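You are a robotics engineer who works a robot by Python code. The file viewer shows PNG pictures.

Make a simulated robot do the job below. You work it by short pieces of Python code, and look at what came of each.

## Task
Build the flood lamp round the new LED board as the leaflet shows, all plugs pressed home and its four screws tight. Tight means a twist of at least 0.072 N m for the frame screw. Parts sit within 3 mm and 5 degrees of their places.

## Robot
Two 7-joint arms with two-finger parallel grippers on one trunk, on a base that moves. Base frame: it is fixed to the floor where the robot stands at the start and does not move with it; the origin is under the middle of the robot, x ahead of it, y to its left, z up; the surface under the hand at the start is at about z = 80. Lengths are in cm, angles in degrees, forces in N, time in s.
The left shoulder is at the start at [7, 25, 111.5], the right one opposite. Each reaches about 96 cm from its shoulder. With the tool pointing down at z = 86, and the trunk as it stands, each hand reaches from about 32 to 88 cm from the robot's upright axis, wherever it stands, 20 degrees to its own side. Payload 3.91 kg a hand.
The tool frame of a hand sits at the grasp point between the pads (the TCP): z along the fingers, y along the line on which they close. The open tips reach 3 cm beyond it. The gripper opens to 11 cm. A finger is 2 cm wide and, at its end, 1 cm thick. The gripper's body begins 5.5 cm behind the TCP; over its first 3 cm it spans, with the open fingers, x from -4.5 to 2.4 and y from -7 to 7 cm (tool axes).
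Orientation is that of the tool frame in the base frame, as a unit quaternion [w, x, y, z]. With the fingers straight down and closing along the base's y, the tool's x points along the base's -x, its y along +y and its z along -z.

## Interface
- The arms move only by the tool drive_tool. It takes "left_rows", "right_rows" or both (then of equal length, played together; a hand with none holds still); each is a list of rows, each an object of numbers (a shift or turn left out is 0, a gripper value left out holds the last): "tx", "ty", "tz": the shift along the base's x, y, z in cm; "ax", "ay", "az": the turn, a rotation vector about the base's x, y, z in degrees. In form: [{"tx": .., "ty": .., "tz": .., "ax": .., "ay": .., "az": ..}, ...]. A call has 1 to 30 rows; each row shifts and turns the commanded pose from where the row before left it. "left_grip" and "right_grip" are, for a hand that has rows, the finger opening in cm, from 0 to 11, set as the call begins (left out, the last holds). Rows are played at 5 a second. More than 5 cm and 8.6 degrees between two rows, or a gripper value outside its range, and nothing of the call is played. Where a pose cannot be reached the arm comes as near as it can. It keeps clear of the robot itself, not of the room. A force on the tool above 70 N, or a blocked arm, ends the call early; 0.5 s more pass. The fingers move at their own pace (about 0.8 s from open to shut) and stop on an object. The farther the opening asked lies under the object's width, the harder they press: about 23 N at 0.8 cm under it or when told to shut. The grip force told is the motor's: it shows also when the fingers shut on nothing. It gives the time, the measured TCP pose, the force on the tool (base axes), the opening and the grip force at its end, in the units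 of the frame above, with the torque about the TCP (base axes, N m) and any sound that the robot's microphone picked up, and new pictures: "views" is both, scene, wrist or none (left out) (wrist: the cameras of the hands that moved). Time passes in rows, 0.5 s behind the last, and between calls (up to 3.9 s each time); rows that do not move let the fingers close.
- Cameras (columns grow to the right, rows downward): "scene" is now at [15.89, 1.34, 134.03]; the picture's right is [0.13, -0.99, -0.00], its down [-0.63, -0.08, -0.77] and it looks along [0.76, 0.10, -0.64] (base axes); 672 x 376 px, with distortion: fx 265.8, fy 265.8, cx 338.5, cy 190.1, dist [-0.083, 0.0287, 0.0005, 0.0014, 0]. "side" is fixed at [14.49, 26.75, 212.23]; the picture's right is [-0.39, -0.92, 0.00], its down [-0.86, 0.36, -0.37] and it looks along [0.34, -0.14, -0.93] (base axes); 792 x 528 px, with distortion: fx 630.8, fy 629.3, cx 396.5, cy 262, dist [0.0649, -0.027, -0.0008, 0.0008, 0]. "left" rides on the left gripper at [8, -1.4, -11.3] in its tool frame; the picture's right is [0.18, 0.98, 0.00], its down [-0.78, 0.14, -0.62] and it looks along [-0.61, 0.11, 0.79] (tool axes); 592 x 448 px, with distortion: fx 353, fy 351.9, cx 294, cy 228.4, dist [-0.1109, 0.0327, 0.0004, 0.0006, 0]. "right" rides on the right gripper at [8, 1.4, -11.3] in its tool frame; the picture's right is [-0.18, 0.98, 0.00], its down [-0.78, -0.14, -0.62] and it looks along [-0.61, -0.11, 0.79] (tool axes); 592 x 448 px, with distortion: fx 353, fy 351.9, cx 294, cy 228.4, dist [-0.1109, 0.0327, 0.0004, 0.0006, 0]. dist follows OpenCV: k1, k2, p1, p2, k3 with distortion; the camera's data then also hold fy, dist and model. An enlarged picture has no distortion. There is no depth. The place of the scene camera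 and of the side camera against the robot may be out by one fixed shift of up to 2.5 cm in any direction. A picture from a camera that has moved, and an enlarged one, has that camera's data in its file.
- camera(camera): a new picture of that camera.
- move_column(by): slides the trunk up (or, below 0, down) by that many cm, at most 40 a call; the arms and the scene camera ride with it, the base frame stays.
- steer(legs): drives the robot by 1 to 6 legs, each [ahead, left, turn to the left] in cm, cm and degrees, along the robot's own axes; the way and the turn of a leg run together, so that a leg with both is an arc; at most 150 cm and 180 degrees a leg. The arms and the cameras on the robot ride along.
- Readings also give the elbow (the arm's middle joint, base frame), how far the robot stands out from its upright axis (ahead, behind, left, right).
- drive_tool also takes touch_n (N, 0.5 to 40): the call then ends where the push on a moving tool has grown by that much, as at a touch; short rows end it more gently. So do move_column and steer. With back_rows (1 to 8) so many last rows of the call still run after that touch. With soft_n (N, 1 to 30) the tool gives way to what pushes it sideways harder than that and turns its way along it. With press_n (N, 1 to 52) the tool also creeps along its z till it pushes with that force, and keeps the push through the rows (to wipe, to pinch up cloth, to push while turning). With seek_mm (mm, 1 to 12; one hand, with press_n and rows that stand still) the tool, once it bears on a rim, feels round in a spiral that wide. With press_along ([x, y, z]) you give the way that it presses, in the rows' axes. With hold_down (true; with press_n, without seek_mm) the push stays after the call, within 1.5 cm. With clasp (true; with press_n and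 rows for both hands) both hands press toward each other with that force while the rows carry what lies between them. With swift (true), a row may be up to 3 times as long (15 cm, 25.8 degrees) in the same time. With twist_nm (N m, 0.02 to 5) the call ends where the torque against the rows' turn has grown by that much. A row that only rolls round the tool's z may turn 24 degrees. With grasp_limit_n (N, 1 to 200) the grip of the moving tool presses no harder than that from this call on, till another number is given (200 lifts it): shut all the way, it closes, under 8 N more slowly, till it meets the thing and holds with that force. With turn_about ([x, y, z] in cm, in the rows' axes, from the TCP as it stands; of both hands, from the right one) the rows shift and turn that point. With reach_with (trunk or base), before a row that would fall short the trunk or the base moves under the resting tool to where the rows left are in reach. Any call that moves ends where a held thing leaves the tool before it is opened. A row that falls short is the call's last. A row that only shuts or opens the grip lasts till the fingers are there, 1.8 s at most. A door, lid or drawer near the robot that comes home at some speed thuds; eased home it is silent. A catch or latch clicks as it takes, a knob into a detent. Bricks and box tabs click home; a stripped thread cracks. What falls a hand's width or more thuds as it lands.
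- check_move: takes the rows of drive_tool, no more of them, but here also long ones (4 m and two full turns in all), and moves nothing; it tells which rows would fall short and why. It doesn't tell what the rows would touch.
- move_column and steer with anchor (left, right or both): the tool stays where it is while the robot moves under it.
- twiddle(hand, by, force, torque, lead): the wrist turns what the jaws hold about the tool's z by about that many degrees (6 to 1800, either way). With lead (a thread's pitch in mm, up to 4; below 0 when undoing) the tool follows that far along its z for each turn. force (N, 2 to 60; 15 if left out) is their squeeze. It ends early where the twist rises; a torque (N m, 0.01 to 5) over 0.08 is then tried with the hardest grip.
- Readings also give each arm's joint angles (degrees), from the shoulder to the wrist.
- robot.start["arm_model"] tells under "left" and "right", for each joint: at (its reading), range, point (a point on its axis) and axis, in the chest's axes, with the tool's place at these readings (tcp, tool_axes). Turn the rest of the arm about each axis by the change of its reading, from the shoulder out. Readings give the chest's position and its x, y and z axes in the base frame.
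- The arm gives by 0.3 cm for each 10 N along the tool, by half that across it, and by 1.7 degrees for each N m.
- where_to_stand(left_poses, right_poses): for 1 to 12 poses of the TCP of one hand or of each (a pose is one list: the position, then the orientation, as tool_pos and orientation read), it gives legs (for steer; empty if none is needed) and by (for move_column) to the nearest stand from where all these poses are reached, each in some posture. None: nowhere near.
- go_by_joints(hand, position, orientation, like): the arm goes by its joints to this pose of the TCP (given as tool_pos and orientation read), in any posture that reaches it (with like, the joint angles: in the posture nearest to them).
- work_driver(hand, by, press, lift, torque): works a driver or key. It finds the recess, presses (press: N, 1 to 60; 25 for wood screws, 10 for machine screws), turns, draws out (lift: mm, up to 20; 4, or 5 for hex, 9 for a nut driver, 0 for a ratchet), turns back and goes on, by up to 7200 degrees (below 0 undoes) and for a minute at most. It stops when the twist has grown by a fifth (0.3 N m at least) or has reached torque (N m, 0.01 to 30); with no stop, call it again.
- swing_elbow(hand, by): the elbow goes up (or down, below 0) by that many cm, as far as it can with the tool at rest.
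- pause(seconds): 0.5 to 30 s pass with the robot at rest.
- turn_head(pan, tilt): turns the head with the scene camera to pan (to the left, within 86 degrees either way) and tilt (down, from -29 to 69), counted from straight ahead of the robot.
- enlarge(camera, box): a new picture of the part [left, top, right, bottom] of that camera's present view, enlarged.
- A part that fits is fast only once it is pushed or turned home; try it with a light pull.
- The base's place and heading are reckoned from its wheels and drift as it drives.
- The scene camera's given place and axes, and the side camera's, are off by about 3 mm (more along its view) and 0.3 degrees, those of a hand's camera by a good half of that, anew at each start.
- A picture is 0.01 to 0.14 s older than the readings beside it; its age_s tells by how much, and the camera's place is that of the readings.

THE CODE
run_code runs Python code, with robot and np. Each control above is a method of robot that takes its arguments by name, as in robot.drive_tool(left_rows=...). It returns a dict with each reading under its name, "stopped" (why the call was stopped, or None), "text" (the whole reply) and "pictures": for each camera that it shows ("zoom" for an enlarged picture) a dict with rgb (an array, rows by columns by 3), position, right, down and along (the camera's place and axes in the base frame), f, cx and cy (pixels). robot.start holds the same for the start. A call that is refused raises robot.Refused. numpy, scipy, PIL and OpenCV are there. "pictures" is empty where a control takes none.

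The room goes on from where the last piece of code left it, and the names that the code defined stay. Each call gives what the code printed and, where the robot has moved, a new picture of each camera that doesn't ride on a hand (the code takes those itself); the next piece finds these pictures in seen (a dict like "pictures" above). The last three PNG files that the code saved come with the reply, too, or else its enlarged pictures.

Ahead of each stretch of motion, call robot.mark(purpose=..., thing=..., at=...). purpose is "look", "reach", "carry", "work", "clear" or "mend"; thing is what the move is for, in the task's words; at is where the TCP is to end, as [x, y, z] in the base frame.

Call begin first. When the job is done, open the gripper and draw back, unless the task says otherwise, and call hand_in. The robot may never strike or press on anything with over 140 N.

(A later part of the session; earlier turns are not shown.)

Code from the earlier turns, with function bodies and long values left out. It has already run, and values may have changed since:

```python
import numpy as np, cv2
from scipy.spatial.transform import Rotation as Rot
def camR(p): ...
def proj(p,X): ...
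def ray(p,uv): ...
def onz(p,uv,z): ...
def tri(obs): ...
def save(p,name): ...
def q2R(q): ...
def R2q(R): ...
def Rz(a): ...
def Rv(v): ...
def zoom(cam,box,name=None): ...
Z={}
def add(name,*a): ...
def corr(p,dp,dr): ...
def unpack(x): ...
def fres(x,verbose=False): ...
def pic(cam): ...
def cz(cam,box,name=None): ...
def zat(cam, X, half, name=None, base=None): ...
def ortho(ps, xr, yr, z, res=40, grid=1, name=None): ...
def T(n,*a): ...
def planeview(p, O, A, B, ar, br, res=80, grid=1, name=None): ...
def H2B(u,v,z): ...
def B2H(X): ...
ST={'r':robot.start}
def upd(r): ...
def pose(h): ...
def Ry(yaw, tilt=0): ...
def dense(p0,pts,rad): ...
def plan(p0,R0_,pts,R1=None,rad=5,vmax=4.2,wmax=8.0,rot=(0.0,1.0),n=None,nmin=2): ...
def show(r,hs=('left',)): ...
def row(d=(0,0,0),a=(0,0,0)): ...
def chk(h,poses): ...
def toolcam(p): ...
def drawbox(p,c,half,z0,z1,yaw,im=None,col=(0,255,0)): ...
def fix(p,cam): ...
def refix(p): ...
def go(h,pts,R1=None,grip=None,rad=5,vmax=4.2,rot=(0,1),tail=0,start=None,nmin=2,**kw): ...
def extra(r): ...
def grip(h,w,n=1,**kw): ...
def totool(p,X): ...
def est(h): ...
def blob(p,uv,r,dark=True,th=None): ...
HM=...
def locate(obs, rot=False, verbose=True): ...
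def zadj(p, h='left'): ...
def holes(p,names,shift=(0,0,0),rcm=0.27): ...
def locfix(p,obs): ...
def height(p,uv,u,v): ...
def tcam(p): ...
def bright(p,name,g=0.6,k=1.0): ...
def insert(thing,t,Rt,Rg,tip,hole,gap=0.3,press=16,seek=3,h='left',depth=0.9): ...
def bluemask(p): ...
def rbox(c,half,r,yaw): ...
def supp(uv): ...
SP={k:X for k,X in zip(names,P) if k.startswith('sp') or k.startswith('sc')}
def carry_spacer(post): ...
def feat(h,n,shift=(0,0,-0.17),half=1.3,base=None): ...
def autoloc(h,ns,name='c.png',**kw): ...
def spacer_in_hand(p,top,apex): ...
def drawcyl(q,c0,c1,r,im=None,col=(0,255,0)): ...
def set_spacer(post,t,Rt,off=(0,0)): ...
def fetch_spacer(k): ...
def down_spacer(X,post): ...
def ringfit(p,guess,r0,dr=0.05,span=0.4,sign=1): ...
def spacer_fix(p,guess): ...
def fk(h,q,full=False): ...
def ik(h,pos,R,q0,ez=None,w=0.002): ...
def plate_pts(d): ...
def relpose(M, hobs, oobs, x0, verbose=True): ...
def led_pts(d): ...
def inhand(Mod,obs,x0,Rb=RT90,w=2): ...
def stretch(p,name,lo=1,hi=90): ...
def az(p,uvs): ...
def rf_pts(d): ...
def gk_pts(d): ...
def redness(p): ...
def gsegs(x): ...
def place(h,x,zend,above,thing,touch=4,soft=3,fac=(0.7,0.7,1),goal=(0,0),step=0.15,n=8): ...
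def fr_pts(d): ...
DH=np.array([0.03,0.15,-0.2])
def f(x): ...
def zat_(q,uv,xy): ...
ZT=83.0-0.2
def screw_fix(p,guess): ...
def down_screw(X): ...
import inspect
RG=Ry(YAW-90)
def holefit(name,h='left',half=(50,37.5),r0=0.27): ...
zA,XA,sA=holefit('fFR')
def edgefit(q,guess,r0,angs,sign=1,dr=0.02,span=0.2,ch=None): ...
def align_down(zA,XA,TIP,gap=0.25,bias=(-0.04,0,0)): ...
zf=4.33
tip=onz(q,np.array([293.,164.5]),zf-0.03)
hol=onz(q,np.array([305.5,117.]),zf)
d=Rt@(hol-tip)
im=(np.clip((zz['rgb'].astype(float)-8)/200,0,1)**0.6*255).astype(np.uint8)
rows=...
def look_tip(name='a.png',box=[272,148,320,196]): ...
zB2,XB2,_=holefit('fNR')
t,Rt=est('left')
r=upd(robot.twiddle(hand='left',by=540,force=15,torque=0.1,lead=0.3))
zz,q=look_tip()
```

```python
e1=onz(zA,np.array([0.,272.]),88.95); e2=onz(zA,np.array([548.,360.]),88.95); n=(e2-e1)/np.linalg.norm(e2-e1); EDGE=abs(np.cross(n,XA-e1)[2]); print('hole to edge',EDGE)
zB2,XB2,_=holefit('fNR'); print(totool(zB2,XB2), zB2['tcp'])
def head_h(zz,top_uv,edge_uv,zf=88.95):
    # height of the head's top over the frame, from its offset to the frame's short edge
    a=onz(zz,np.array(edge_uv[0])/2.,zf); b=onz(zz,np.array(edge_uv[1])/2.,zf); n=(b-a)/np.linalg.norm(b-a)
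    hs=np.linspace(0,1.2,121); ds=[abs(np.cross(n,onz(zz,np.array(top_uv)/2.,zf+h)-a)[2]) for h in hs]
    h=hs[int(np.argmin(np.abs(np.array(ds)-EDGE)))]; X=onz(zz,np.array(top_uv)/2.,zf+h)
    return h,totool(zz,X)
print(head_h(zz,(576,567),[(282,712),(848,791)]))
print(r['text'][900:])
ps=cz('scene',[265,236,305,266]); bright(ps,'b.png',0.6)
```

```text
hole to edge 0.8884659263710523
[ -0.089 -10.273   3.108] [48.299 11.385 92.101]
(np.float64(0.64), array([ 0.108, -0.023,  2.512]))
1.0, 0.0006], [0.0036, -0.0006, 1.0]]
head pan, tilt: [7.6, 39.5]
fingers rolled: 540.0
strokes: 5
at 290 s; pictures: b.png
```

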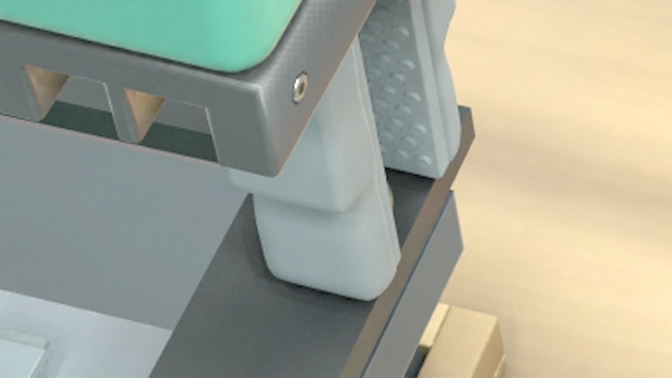

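```python
t,Rt=est('left'); q0=np.array(ST['r']['left_joint angles'])
for hn in ('FR','NR','FL','NL'):
    tt=H2B(HM['h'+hn][0],HM['h'+hn][1],92.05)+[0.03,0.15,0]
    for ez in (115,103,97,92,85):
        qq,err,el=ik('left',tt,RG,q0,ez=ez); pts=fk('left',qq,True)[2]
        print(hn,ez,np.round(qq),round(err,3),B2H(el),'wrist',B2H(pts[5]))
```

```text
FR 115 [ 95.  43. -98. 119.  91. -84. -21.] 0.0 [ -9.991  22.888 114.765] wrist [  5.203 -10.699 111.051]
FR 103 [  72.   41.  -70.  119.   82. -103.  -22.] 0.0 [-10.392  21.932 103.005] wrist [  5.203 -10.698 111.051]
FR 97 [  61.   37.  -57.  119.   76. -113.  -24.] 0.0 [-10.772  19.693  97.125] wrist [  5.203 -10.698 111.05 ]
FR 92 [  59.   36.  -55.  119.   74. -115.  -25.] 0.017 [-10.889  19.044  95.86 ] wrist [  5.195 -10.68  111.042]
FR 85 [  59.   36.  -54.  119.   74. -115.  -25.] 0.048 [-10.927  19.033  95.782] wrist [  5.178 -10.647 111.025]
NR 115 [ 96.  48. -99. 137.  90. -84.  -9.] 0.0 [-12.902  25.34  114.764] wrist [ -5.157 -10.7   111.051]
NR 103 [  70.   46.  -71.  137.   84. -103.  -10.] 0.0 [-13.417  24.509 102.999] wrist [ -5.157 -10.699 111.05 ]
NR 97 [  59.   42.  -58.  137.   81. -113.  -11.] 0.0 [-13.889  22.496  97.105] wrist [ -5.157 -10.699 111.05 ]
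NR 92 [  56.   41.  -55.  137.   80. -115.  -12.] 0.017 [-14.048  21.85   95.698] wrist [ -5.161 -10.681 111.042]
NR 85 [  56.   41.  -55.  137.   80. -115.  -12.] 0.05 [-14.098  21.845  95.619] wrist [ -5.169 -10.645 111.026]
FL 115 [ 100.   68. -103.  113.   92.  -85.  -53.] 0.001 [-25.289  31.759 114.538] wrist [  5.204  11.004 111.051]
FL 103 [  58.   64.  -52.  113.   81. -103.  -54.] 0.0 [-25.156  30.719 103.158] wrist [  5.204  11.005 111.05 ]
FL 97 [  45.   57.  -34.  113.   74. -113.  -56.] 0.001 [-24.401  28.51   97.273] wrist [  5.204  11.005 111.05 ]
FL 92 [  42.   55.  -30.  113.   72. -115.  -57.] 0.013 [-24.169  27.817  95.923] wrist [  5.187  11.015 111.042]
FL 85 [  42.   55.  -30.  113.   72. -115.  -57.] 0.038 [-24.195  27.789  95.845] wrist [  5.156  11.034 111.025]
NL 115 [ 107.   81. -111.  130.   90.  -86.  -49.] 0.001 [-34.453  33.507 113.847] wrist [ -5.154  11.003 111.051]
NL 103 [  33.   74.  -28.  130.   83. -102.  -50.] 0.002 [-34.291  32.549 103.342] wrist [ -5.153  11.002 111.051]
NL 97 [  23.   65.  -14.  130.   79. -113.  -52.] 0.001 [-33.42   30.559  97.22 ] wrist [ -5.154  11.003 111.051]
NL 92 [  22.   63.  -11.  130.   78. -115.  -53.] 0.011 [-33.139  29.907  95.764] wrist [ -5.169  11.014 111.042]
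NL 85 [  21.   63.  -11.  130.   78. -115.  -53.] 0.035 [-33.171  29.875  95.685] wrist [ -5.199  11.036 111.026]
at 290 s; pictures: none, as the robot has not moved
```

```python
t,Rt=est('left')
robot.mark(purpose='work',thing='frame screw',at=t.tolist())
r=upd(robot.twiddle(hand='left',by=1440,force=15,torque=0.1,lead=0.15)); show(r); extra(r)
zz,q=look_tip()
zB2,XB2,_=holefit('fNR'); print(totool(zB2,XB2), zB2['tcp'])
```

```text
t 360.6 stopped the twist at the wrist rose to the torque asked for
left [48.39 11.66 91.97] H [  5.194 -10.613  91.97 ] rot [   0.135    0.135 -110.776] F [0.1, -0.9, 0.2] M [0.0, 0.01, 0.0] w 1.54 gf 0.0
   q [64.0, 38.5, -60.7, 119.9, 77.5, -110.3, -37.0] elbow [36.43, 44.35, 98.79]
  * left_mean force : [0.11, -0.28, -0.28]
  * right_mean force : [-0.1, -0.05, 0.05]
  * fingers rolled : 1059.0
  * strokes : 9
[-2.403 -9.96   3.163] [48.22  11.481 92.114]
at 361 s; pictures: scene, side, a.png
```

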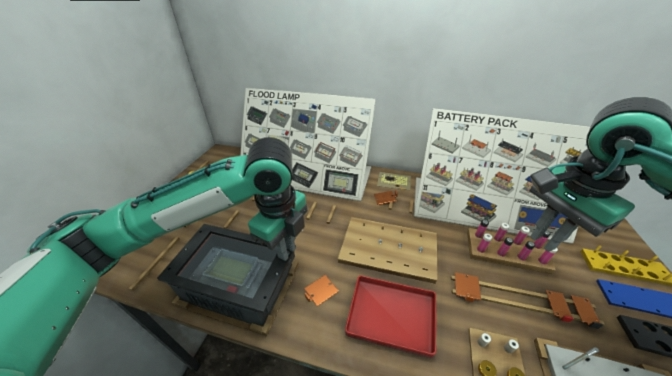

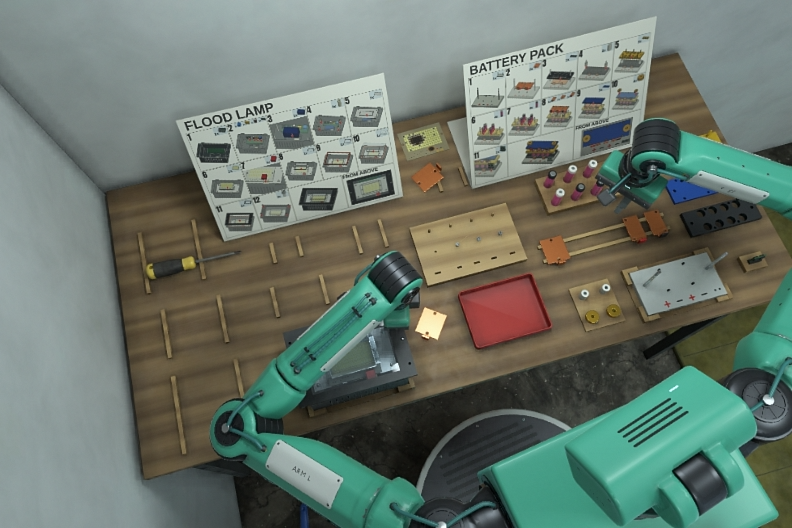

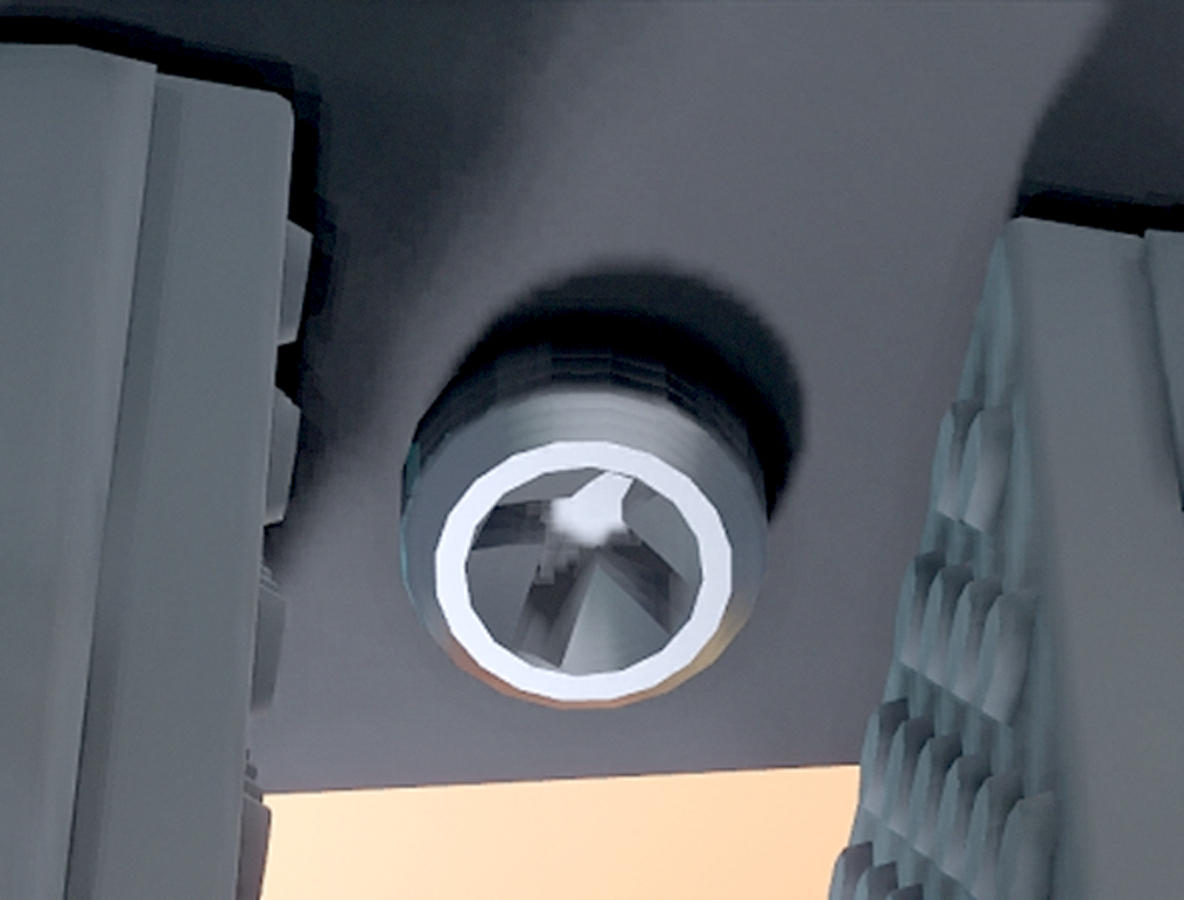

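```python
print(head_h(zz,(584,571),[(266,794),(858,765)]))
t,Rt=est('left'); q0=np.array(ST['r']['left_joint angles'])
qa,e,_=ik('left',t+[0,0,3.0],Rt,q0); 
hov2=np.r_[np.array(SP['sc2'][:2])+[0,0.1],88.3]; print(SP)
qb,e2,el=ik('left',hov2,RG,np.array([88.8,16.4,-100.2,86.7,89.4,-79.4,-26.8]),ez=113.5); print(qa,e,qb,e2,el)
for s in np.linspace(0,1,9):
    a,b,pts=fk('left',qa+(qb-qa)*s,True); print(round(s,2),B2H(a),'tilt',np.round(np.degrees(np.arccos(-b[2,2])),1),'elbow',B2H(pts[3]))
```

```text
(np.float64(0.5), array([0.015, 0.014, 2.664]))
{'sp1': array([65.227, -3.845, 85.755]), 'sp2': array([64.595, -8.769, 85.759]), 'sp3': array([ 63.98 , -13.716,  85.739]), 'sp4': array([ 63.36 , -18.65 ,  85.692]), 'sc1': array([60.274, -3.193, 82.92 ]), 'sc2': array([59.623, -8.115, 82.939]), 'sc3': array([ 59.009, -13.066,  82.933]), 'sc4': array([ 58.36 , -17.997,  82.966])}
[  66.723   37.34   -59.181  119.085   80.845 -112.739  -35.983] 5.690592736817474e-05 [  92.426    9.865 -100.617   82.745   93.728  -80.185  -24.949] 0.00010130905164626419 [ 46.605  26.111 113.477]
code157:7: RuntimeWarning: invalid value encountered in arccos
  a,b,pts=fk('left',qa+(qb-qa)*s,True); print(round(s,2),B2H(a),'tilt',np.round(np.degrees(np.arccos(-b[2,2])),1),'elbow',B2H(pts[3]))
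0.0 [  5.121 -10.713  95.042] tilt nan elbow [ -9.738  20.178 100.128]
0.12 [  6.748 -13.832  94.177] tilt 2.2 elbow [ -7.64   18.349 101.245]
0.25 [  8.269 -16.808  93.276] tilt 4.0 elbow [ -5.7    16.432 102.566]
0.38 [  9.744 -19.579  92.335] tilt 5.2 elbow [ -3.94   14.434 104.07 ]
0.5 [ 11.24  -22.086  91.37 ] tilt 5.6 elbow [ -2.378  12.362 105.735]
0.62 [ 12.828 -24.282  90.415] tilt 5.4 elbow [ -1.031  10.224 107.535]
0.75 [ 14.579 -26.132  89.528] tilt 4.4 elbow [  0.089   8.03  109.443]
0.88 [ 16.555 -27.614  88.788] tilt 2.6 elbow [  0.972   5.785 111.433]
1.0 [ 18.805 -28.725  88.3  ] tilt nan elbow [  1.612   3.5   113.477]
at 361 s; pictures: none, as the robot has not moved
```

```python
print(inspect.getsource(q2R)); 
def R2q_(R):
    x,y,z,w=Rot.from_matrix(R).as_quat(); return [float(w),float(x),float(y),float(z)]
def fetch(k,up=2.6):
    t,Rt=est('left')
    robot.mark(purpose='clear',thing='frame screw',at=(t+[0,0,up]).tolist())
    r=upd(robot.drive_tool(left_rows=[row((0,0,up*0.3)),row((0,0,up*0.45)),row((0,0,up*0.25))],left_grip=2.4)); show(r)
    hov2=np.r_[np.array(SP[k][:2])+[0,0.1],88.0]
    qb,e2,el=ik('left',hov2,RG,np.array([88.8,16.4,-100.2,86.7,89.4,-79.4,-26.8]),ez=113.5)
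    robot.mark(purpose='reach',thing='frame screw',at=hov2.tolist())
    r=upd(robot.go_by_joints(hand='left',position=hov2.tolist(),orientation=R2q_(RG),like=qb.tolist())); show(r); extra(r)
    Z['w2']=zadj(cz('left',[245,105,345,180])); 
    X=screw_fix(Z['w2'],np.r_[np.array(SP[k][:2])+[0,0.1],ZT])
    im=(np.clip(Z['w2']['rgb']/255.,0,1)**0.8*255).astype(np.uint8); save(drawcyl(Z['w2'],X,X,0.285,im=im),'a.png'); return X
X=fetch('sc2')
```

```text
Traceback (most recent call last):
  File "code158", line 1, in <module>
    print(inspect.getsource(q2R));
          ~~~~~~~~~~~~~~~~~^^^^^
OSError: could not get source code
at 361 s; pictures: none, as the robot has not moved
```

```python
def R2q_(R):
    x,y,z,w=Rot.from_matrix(R).as_quat(); return [float(w),float(x),float(y),float(z)]
assert np.allclose(q2R(R2q_(RG)),RG,atol=1e-6)
def fetch(k,up=2.6):
    t,Rt=est('left')
    robot.mark(purpose='clear',thing='frame screw',at=(t+[0,0,up]).tolist())
    r=upd(robot.drive_tool(left_rows=[row((0,0,up*0.3)),row((0,0,up*0.45)),row((0,0,up*0.25))],left_grip=2.4)); show(r)
    hov2=np.r_[np.array(SP[k][:2])+[0,0.1],88.0]
    qb,e2,el=ik('left',hov2,RG,np.array([88.8,16.4,-100.2,86.7,89.4,-79.4,-26.8]),ez=113.5)
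    robot.mark(purpose='reach',thing='frame screw',at=hov2.tolist())
    r=upd(robot.go_by_joints(hand='left',position=hov2.tolist(),orientation=R2q_(RG),like=qb.tolist())); show(r); extra(r)
    Z['w2']=zadj(cz('left',[245,105,345,180])); 
    X=screw_fix(Z['w2'],np.r_[np.array(SP[k][:2])+[0,0.1],ZT])
    im=(np.clip(Z['w2']['rgb']/255.,0,1)**0.8*255).astype(np.uint8); save(drawcyl(Z['w2'],X,X,0.285,im=im),'a.png'); return X
X=fetch('sc2')
save(zoom('scene',[265,245,305,275]),'b.png')
```

```text
t 361.6 stopped None
left [48.42 11.49 94.64] H [  5.245 -10.778  94.64 ] rot [   0.135    0.135 -110.776] F [-0.3, 0.1, -0.3] M [0.01, 0.02, -0.01] w 2.34 gf 0.0
   q [71.3, 39.5, -64.2, 119.8, 83.5, -108.8, -35.0] elbow [37.64, 45.08, 101.99]
t 363.4 stopped None
left [59.54 -7.95 87.96] H [ 18.714 -28.671  87.96 ] rot [ -0.13  -0.   -97.38] F [-0.3, 1.1, 0.9] M [0.0, 0.01, -0.01] w 2.34 gf 0.1
   q [90.9, 10.9, -97.9, 84.1, 91.6, -82.2, -24.4] elbow [46.77, 26.61, 112.0]
recess rim [318.538 309.69 ] 5.24 [ 18.945 -28.829  82.8  ] [-0.142  0.223  5.25 ]
at 363 s; pictures: scene, side, a.png, b.png
```

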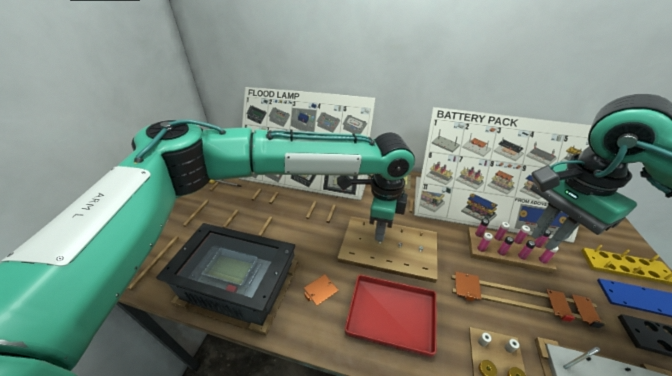

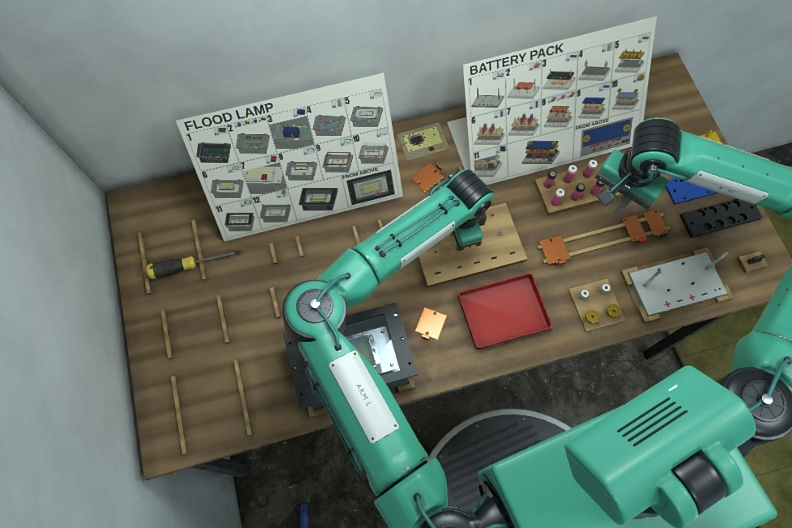

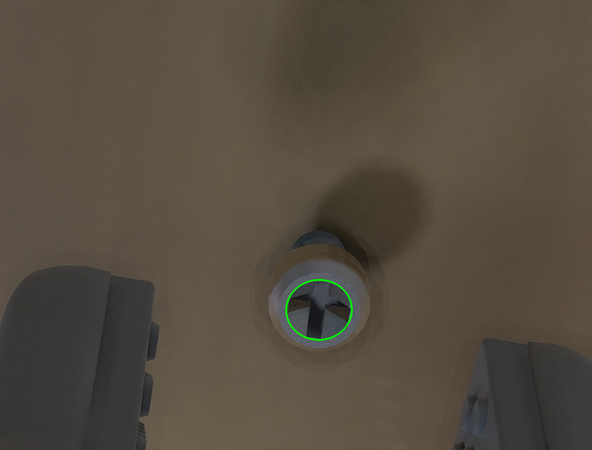

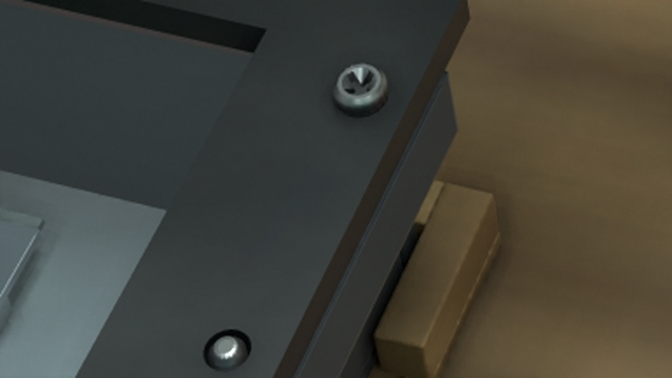

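```python
X2,o=down_screw(X)
```

```text
t 364.9 stopped None
left [59.78 -8.17 85.27] H [ 18.98  -28.859  85.27 ] rot [ -0.13   -0.    -97.542] F [-0.5, 0.1, -0.9] M [0.02, 0.05, 0.01] w 2.34 gf 0.0
   q [88.5, 10.3, -98.9, 82.9, 89.6, -80.5, -24.7] elbow [46.86, 26.34, 110.48]
recess rim [305.297 299.563] 4.83 [ 18.955 -28.864  82.8  ] [0.075 0.048 2.453]
at 365 s; pictures: scene, side, a.png
```

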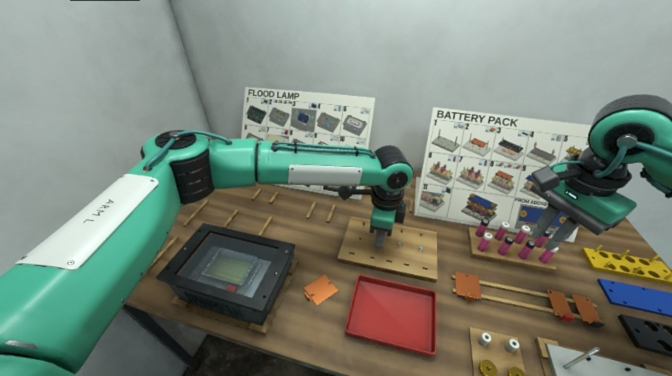

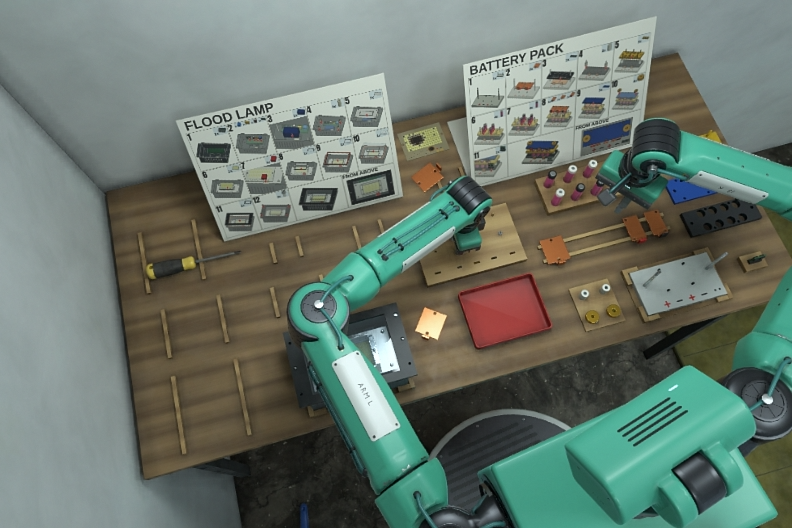

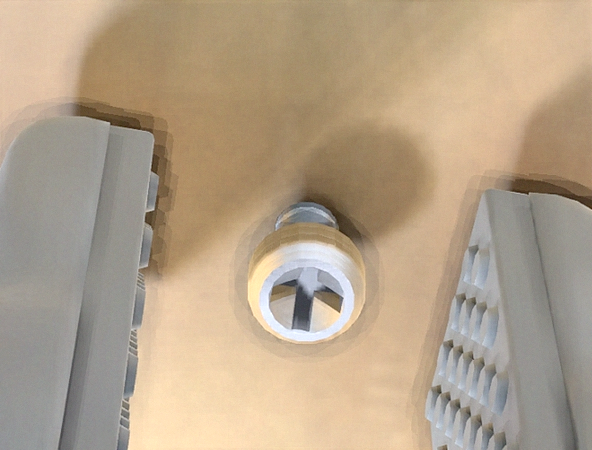

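```python
def carry(hn,zh=94.0):
    t,Rt=est('left')
    robot.mark(purpose='reach',thing='frame screw',at=t.tolist())
    r=grip('left',0,1)
    assert 0.7<r['left_grip_width']<0.95
    t,Rt=est('left')
    hov=H2B(HM['h'+hn][0],HM['h'+hn][1],zh)+[DH[0],DH[1],0]
    dxy=hov[:2]-t[:2]; u=dxy/np.linalg.norm(dxy)
    robot.mark(purpose='carry',thing='frame screw',at=hov.tolist())
    r=go('left',[t+[0,0,4.8],np.r_[t[:2]+7*u,95.8],np.r_[hov[:2]-1.0*u,95.4],hov],RG,rad=2.5,vmax=3.6,start=(t,Rt))
    p=pic('left'); bright(p,'b.png',0.7)
    return look_tip(box=[272,138,320,198])
zz,q=carry('NL')
```

```text
t 365.4 stopped None
left [59.78 -8.33 85.06] H [ 19.    -29.018  85.06 ] rot [ -0.259   0.259 -96.97 ] F [0.3, -0.6, 0.4] M [0.02, -0.01, 0.01] w 0.81 gf 22.9
   q [88.4, 10.2, -98.9, 82.9, 89.6, -80.5, -24.2] elbow [46.97, 26.39, 110.44]
  * left_mean force : [-0.04, -0.19, 0.36]
  * right_mean force : [-0.34, -0.03, -0.15]
t 370.0 stopped None
left [41.01 34.44 93.97] H [-4.983 11.062 93.97 ] rot [ -0.     -0.13  -97.542] F [-0.5, -0.8, -0.5] M [0.01, 0.04, 0.0] w 0.81 gf 22.4
   q [98.4, 82.4, -96.0, 129.9, 92.3, -90.8, -50.0] elbow [14.05, 60.6, 112.32]
at 370 s; pictures: scene, side, b.png, a.png
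```

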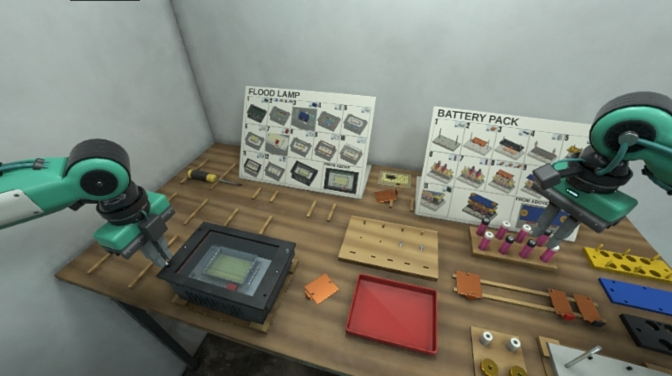

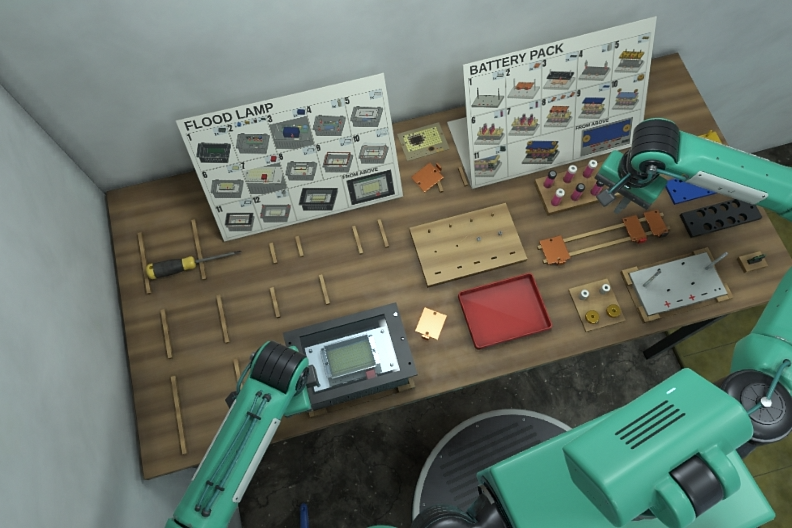

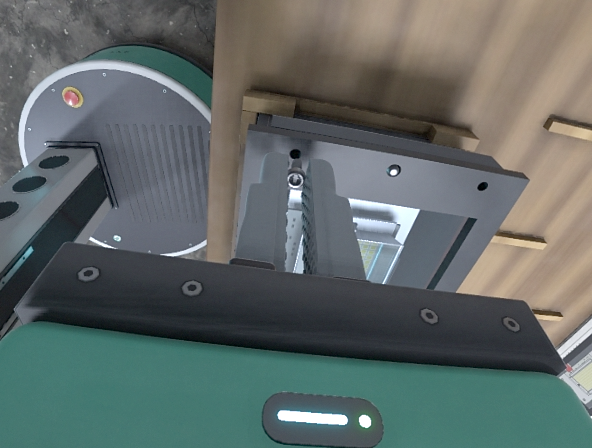

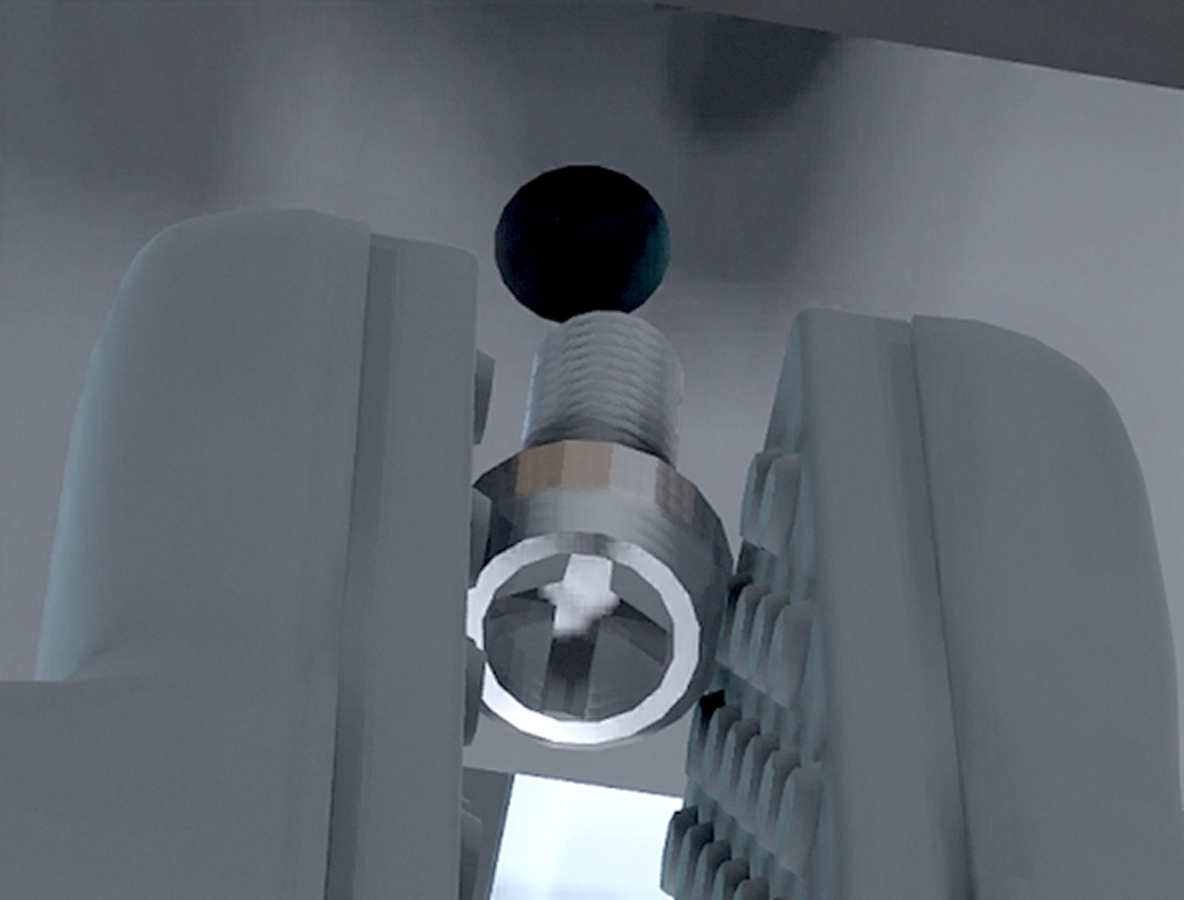

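```python
def hole_in_tool(hn,other):
    zA,XA,sA=holefit('f'+hn); zB,XB,sB=holefit('f'+other)
    k=10.355/np.linalg.norm(XA-XB); C=zA['position']
    XA=C+(XA-C)*k; print('scores',round(float(sA),1),round(float(sB),1),'scale',round(k,4),'hole in tool',totool(zA,XA))
    return totool(zA,XA)
hol=hole_in_tool('NL','FL')
head=onz(q,np.array([578.,637.])/2,2.43); tip=onz(q,np.array([609.,379.])/2,4.30); print('head',head,'tip',tip)
im=(np.clip((zz['rgb'].astype(float)-8)/200,0,1)**0.6*255).astype(np.uint8)
im=drawcyl(q,tip,tip,0.245,im=im,col=(255,0,0)); im=drawcyl(q,head,head,0.36,im=im,col=(0,0,255)); im=drawcyl(q,hol,hol,0.285,im=im); save(im,'a.png')
ps=cz('scene',[145,245,190,280]); bright(ps,'b.png',0.6)
```

```text
scores 5.8 5.6 scale 0.9963 hole in tool [ 0.071 -0.004  4.981]
head [ 0.045 -0.014  2.43 ] tip [-0.056  0.113  4.3  ]
at 370 s; pictures: a.png, b.png
```

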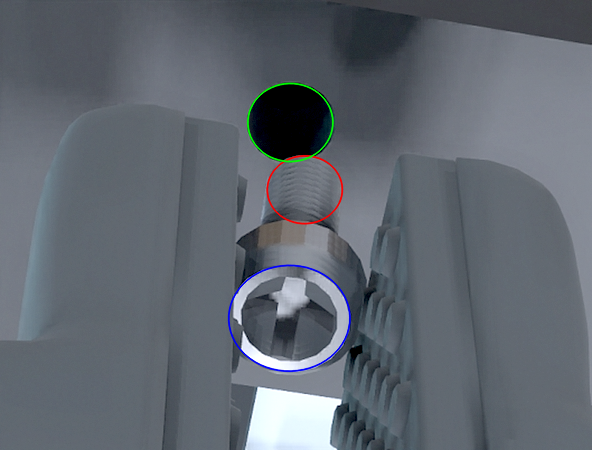

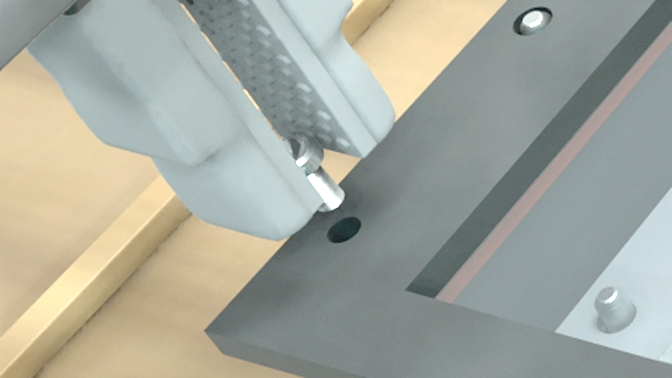

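```python
ps2=cz('scene',[155,254,178,270]); 
save(cv2.resize((np.clip(ps2['rgb']/255.,0,1)**0.7*255).astype(np.uint8)[60:320,180:480],None,fx=3,fy=3,interpolation=cv2.INTER_CUBIC),'a.png')
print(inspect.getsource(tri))
```

```text
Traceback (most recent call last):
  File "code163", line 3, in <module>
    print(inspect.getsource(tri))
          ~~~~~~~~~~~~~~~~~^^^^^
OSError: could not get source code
at 370 s; pictures: a.png
```

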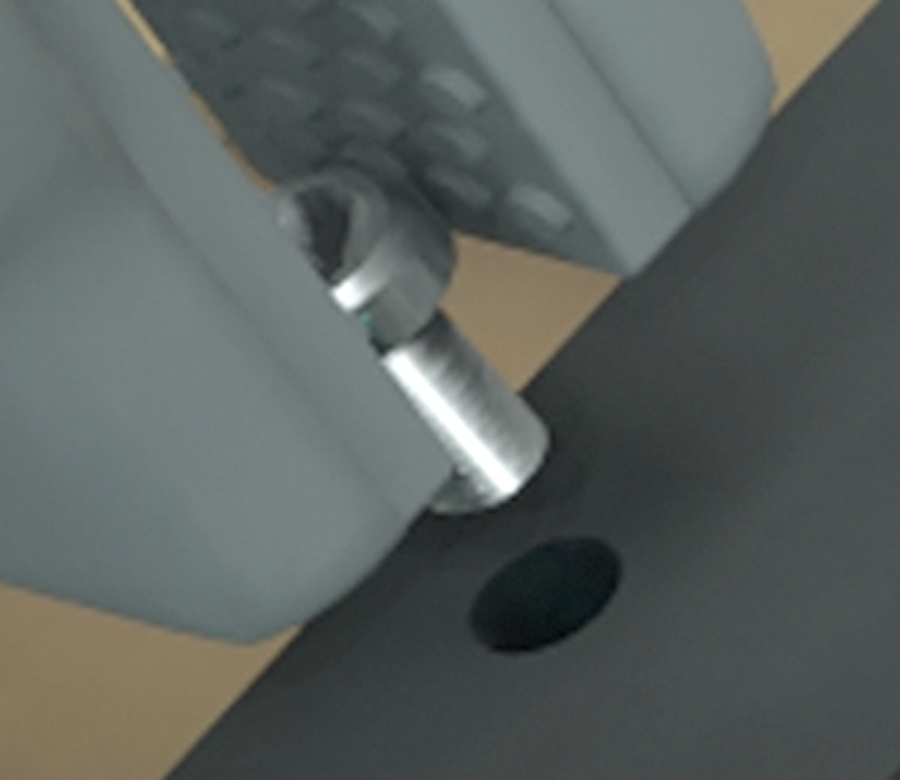

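```python
def rayd(p,uv):
    d=(uv[0]-p['cx'])/p['f']*np.array(p['right'])+(uv[1]-p['cy'])/p['f']*np.array(p['down'])+np.array(p['along']); return d/np.linalg.norm(d)
def cross2(a,da,b,db):
    s=np.linalg.lstsq(np.stack([da,-db],1),b-a,rcond=None)[0]; return a+s[0]*da,np.linalg.norm(a+s[0]*da-b-s[1]*db)
cv_=lambda uv:(np.array(uv,float)+0.5)/3-0.5+[180,60]
Xh=zz['tcp']+zz['Rt']@hol
dh=rayd(ps2,cv_((546,595))); Cs=Xh-dh*np.linalg.norm(Xh-ps2['position']); print('scene shift',Cs-ps2['position'])
for nm,uvs,uvh in (('tip',(484,463),(609,379)),('head',(296,246),(578,637))):
    P,e=cross2(zz['position'],rayd(zz,np.array(uvh)/2.),Cs,rayd(ps2,cv_(uvs))); print(nm,totool(zz,P),e)
```

```text
scene shift [-0.259 -0.042 -0.179]
tip [0.034 0.094 4.124] 0.0026983283545715547
head [ 0.035 -0.012  2.449] 0.020333988467908508
at 370 s; pictures: none, as the robot has not moved
```

```python
tipz=np.array([0.034,0.105,4.35])
t,Rt=est('left'); d=Rt@(hol-tipz)+[0,0,0.15]; print(d)
robot.mark(purpose='carry',thing='frame screw',at=(t+d).tolist())
r=upd(robot.drive_tool(left_rows=[row((d[0]*0.6,d[1]*0.6,d[2]*0.5)),row((d[0]*0.4,d[1]*0.4,d[2]*0.5))])); show(r)
zz,q=look_tip(); hol=hole_in_tool('NL','FL')
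```

```text
[-0.103  0.05  -0.481]
t 370.8 stopped None
left [40.86 34.51 93.54] H [-5.14  11.113 93.54 ] rot [ -0.     -0.13  -97.542] F [-1.4, -0.1, 0.9] M [-0.02, -0.03, 0.01] w 0.81 gf 23.1
   q [97.9, 82.6, -96.2, 130.1, 91.7, -90.3, -50.1] elbow [14.15, 60.55, 111.92]
scores 2.3 5.7 scale 0.9981 hole in tool [0.065 0.09  4.475]
at 371 s; pictures: scene, side, a.png
```

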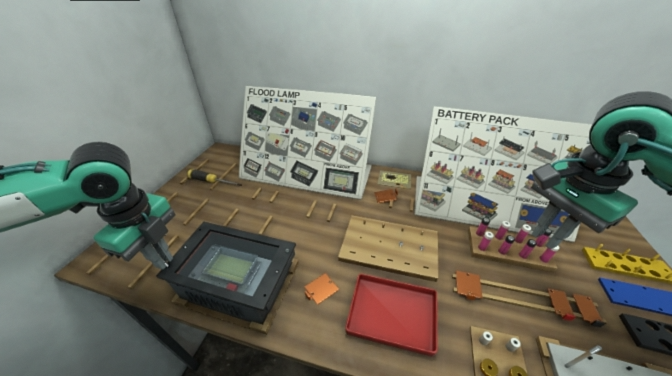

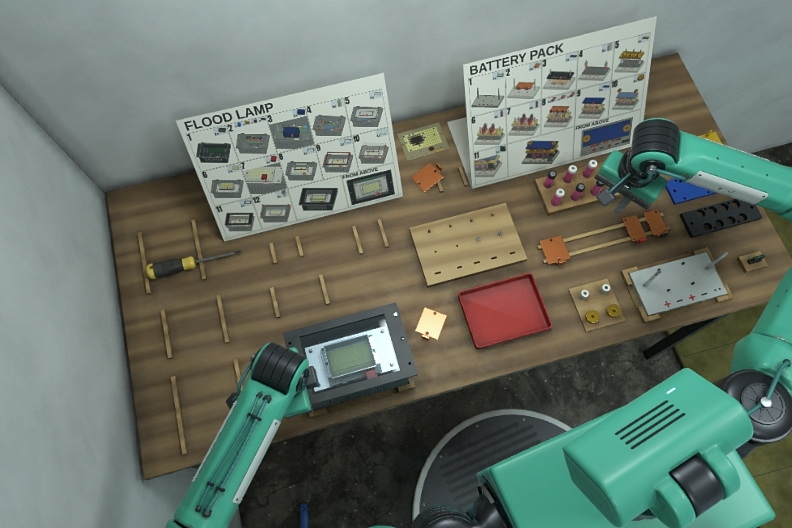

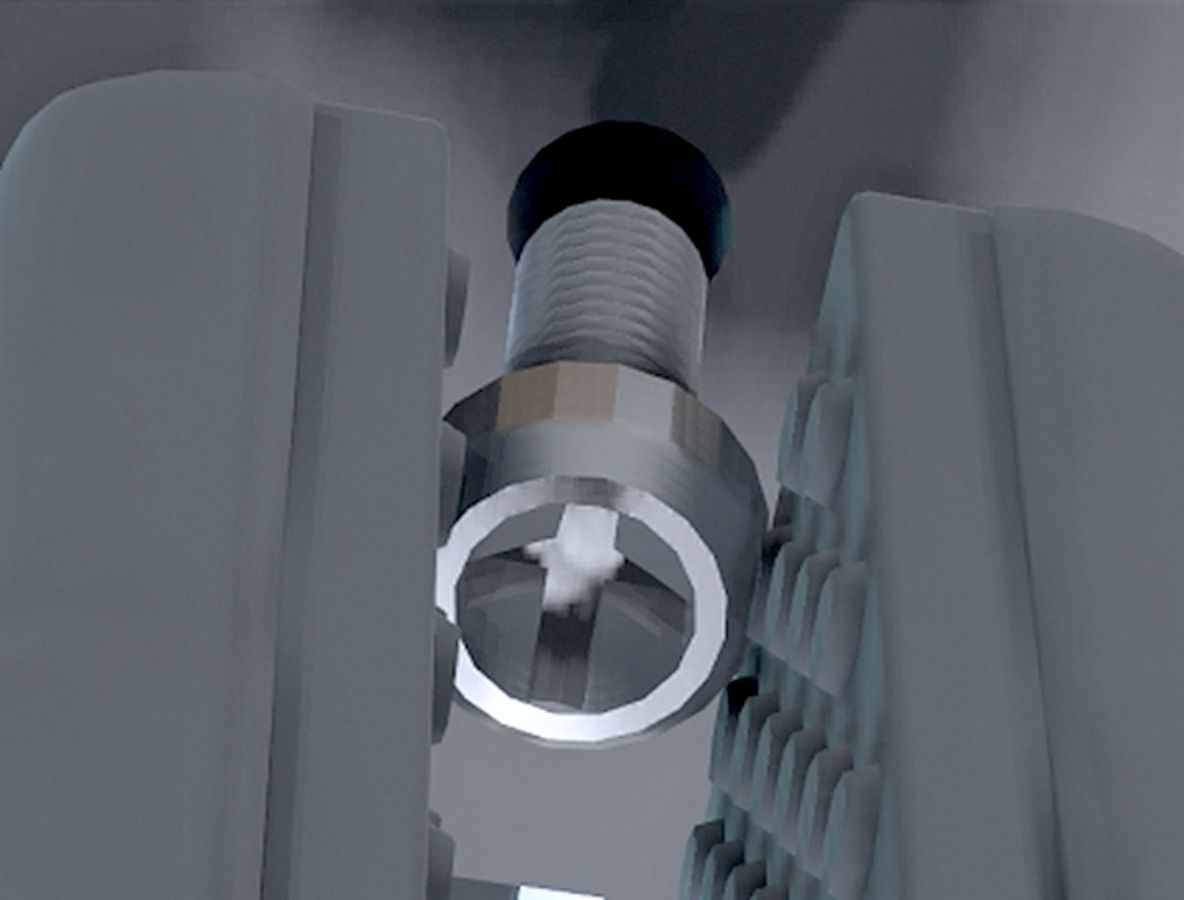

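```python
def sink(hol,head,extra_=0.12):
    t,Rt=est('left'); dz=hol[2]-3.15+extra_
    lat=Rt@np.r_[hol[:2]-head[:2],0]*0.8; n=8
    w=np.array([0.12,0.15,0.15,0.15,0.14,0.12,0.09,0.08]); wl=np.array([0,0,0.2,0.3,0.3,0.2,0,0])
    robot.mark(purpose='carry',thing='frame screw',at=(t+[lat[0],lat[1],-dz]).tolist())
    r=upd(robot.drive_tool(left_rows=[row((lat[0]*b,lat[1]*b,-dz*a)) for a,b in zip(w,wl)],touch_n=5)); show(r); extra(r); return r
r=sink(hol,np.array([0.035,-0.012,2.45]))
zz,q=look_tip()
zB2,XB2,_=holefit('fFL'); print(totool(zB2,XB2))
ps=cz('scene',[145,245,190,280]); bright(ps,'b.png',0.6)
```

```text
t 372.8 stopped None
left [40.96 34.54 92.  ] H [-5.045 11.155 92.   ] rot [ -0.13   -0.259 -97.542] F [-0.9, 0.0, -0.7] M [-0.01, 0.01, -0.01] w 0.81 gf 23.3
   q [96.2, 82.4, -97.0, 130.0, 90.0, -88.5, -50.1] elbow [14.2, 60.62, 111.92]
[-0.015 10.494  3.29 ]
at 373 s; pictures: scene, side, a.png, b.png
```

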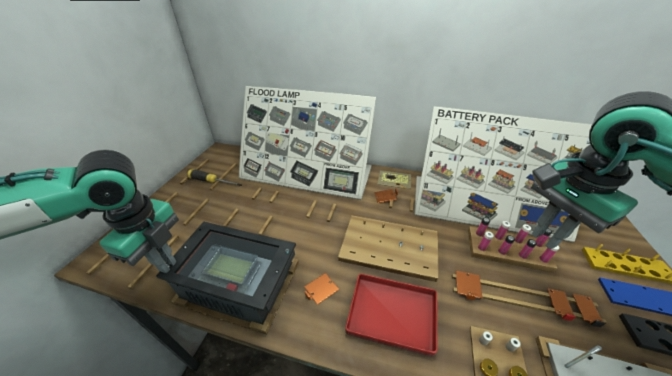

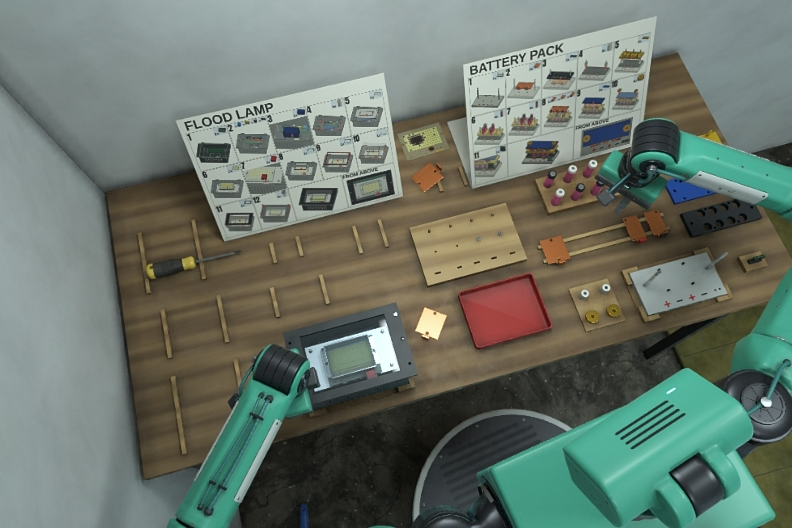

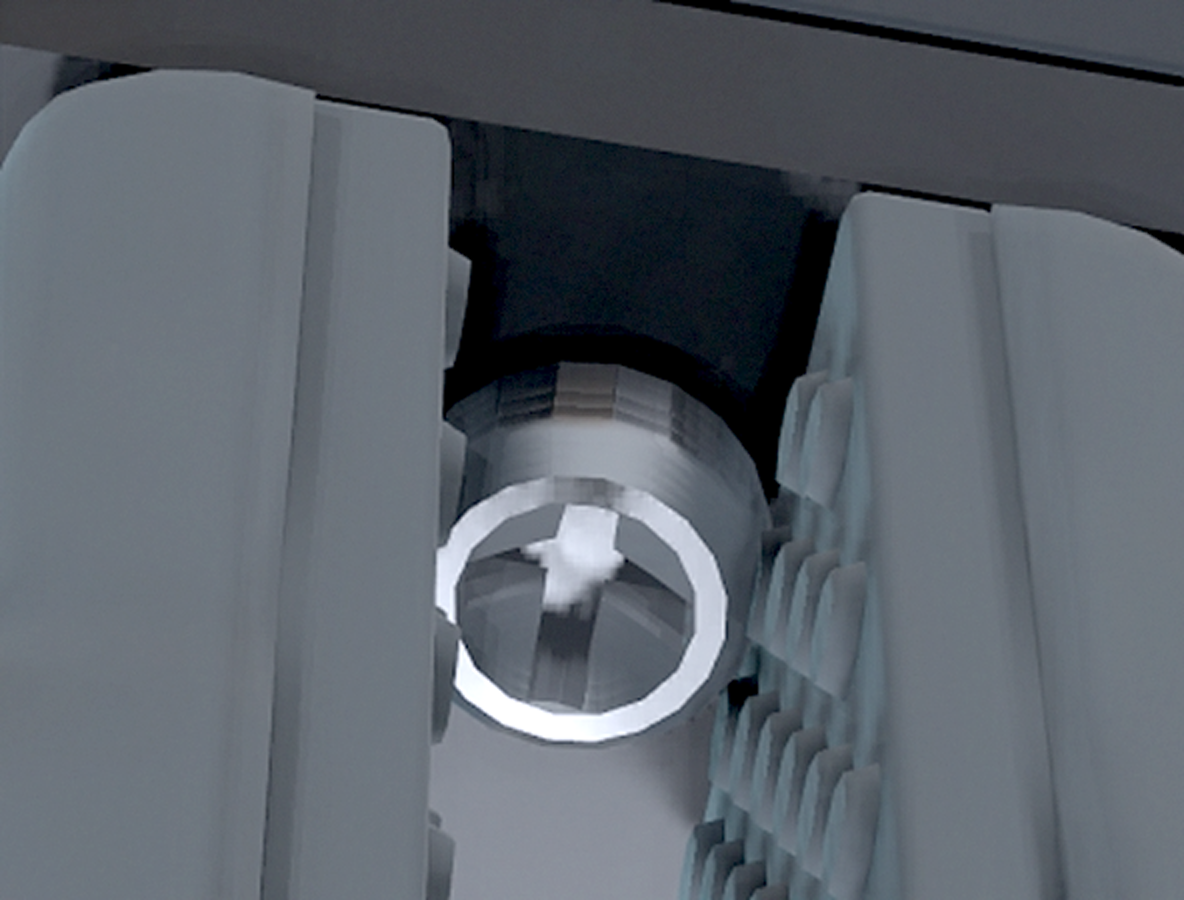

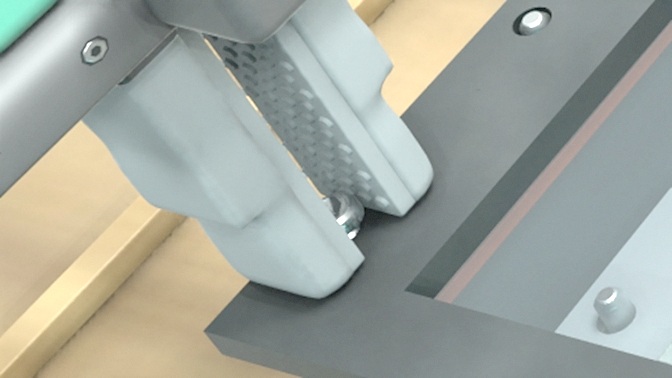

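```python
t,Rt=est('left')
robot.mark(purpose='work',thing='frame screw',at=t.tolist())
r=upd(robot.twiddle(hand='left',by=480,force=15,torque=0.11,lead=0.1)); show(r); extra(r)
zz,q=look_tip()
zB2,XB2,_=holefit('fFL'); print(totool(zB2,XB2))
ps=cz('scene',[145,245,190,280]); bright(ps,'b.png',0.6)
```

```text
t 404.7 stopped None
left [40.89 34.54 92.14] H [-5.114 11.146 92.14 ] rot [  0.     -0.584 -38.174] F [0.2, 0.3, 0.0] M [0.0, 0.01, 0.01] w 1.52 gf 0.1
   q [58.1, 81.5, -56.4, 130.3, 87.4, -93.8, 9.1] elbow [14.0, 60.24, 108.47]
  * left_mean force : [0.02, 0.06, -0.25]
  * right_mean force : [0.21, 0.05, -0.05]
  * fingers rolled : 480.0
  * strokes : 5
[-9.465  5.32   3.285]
at 405 s; pictures: scene, side, a.png, b.png
```

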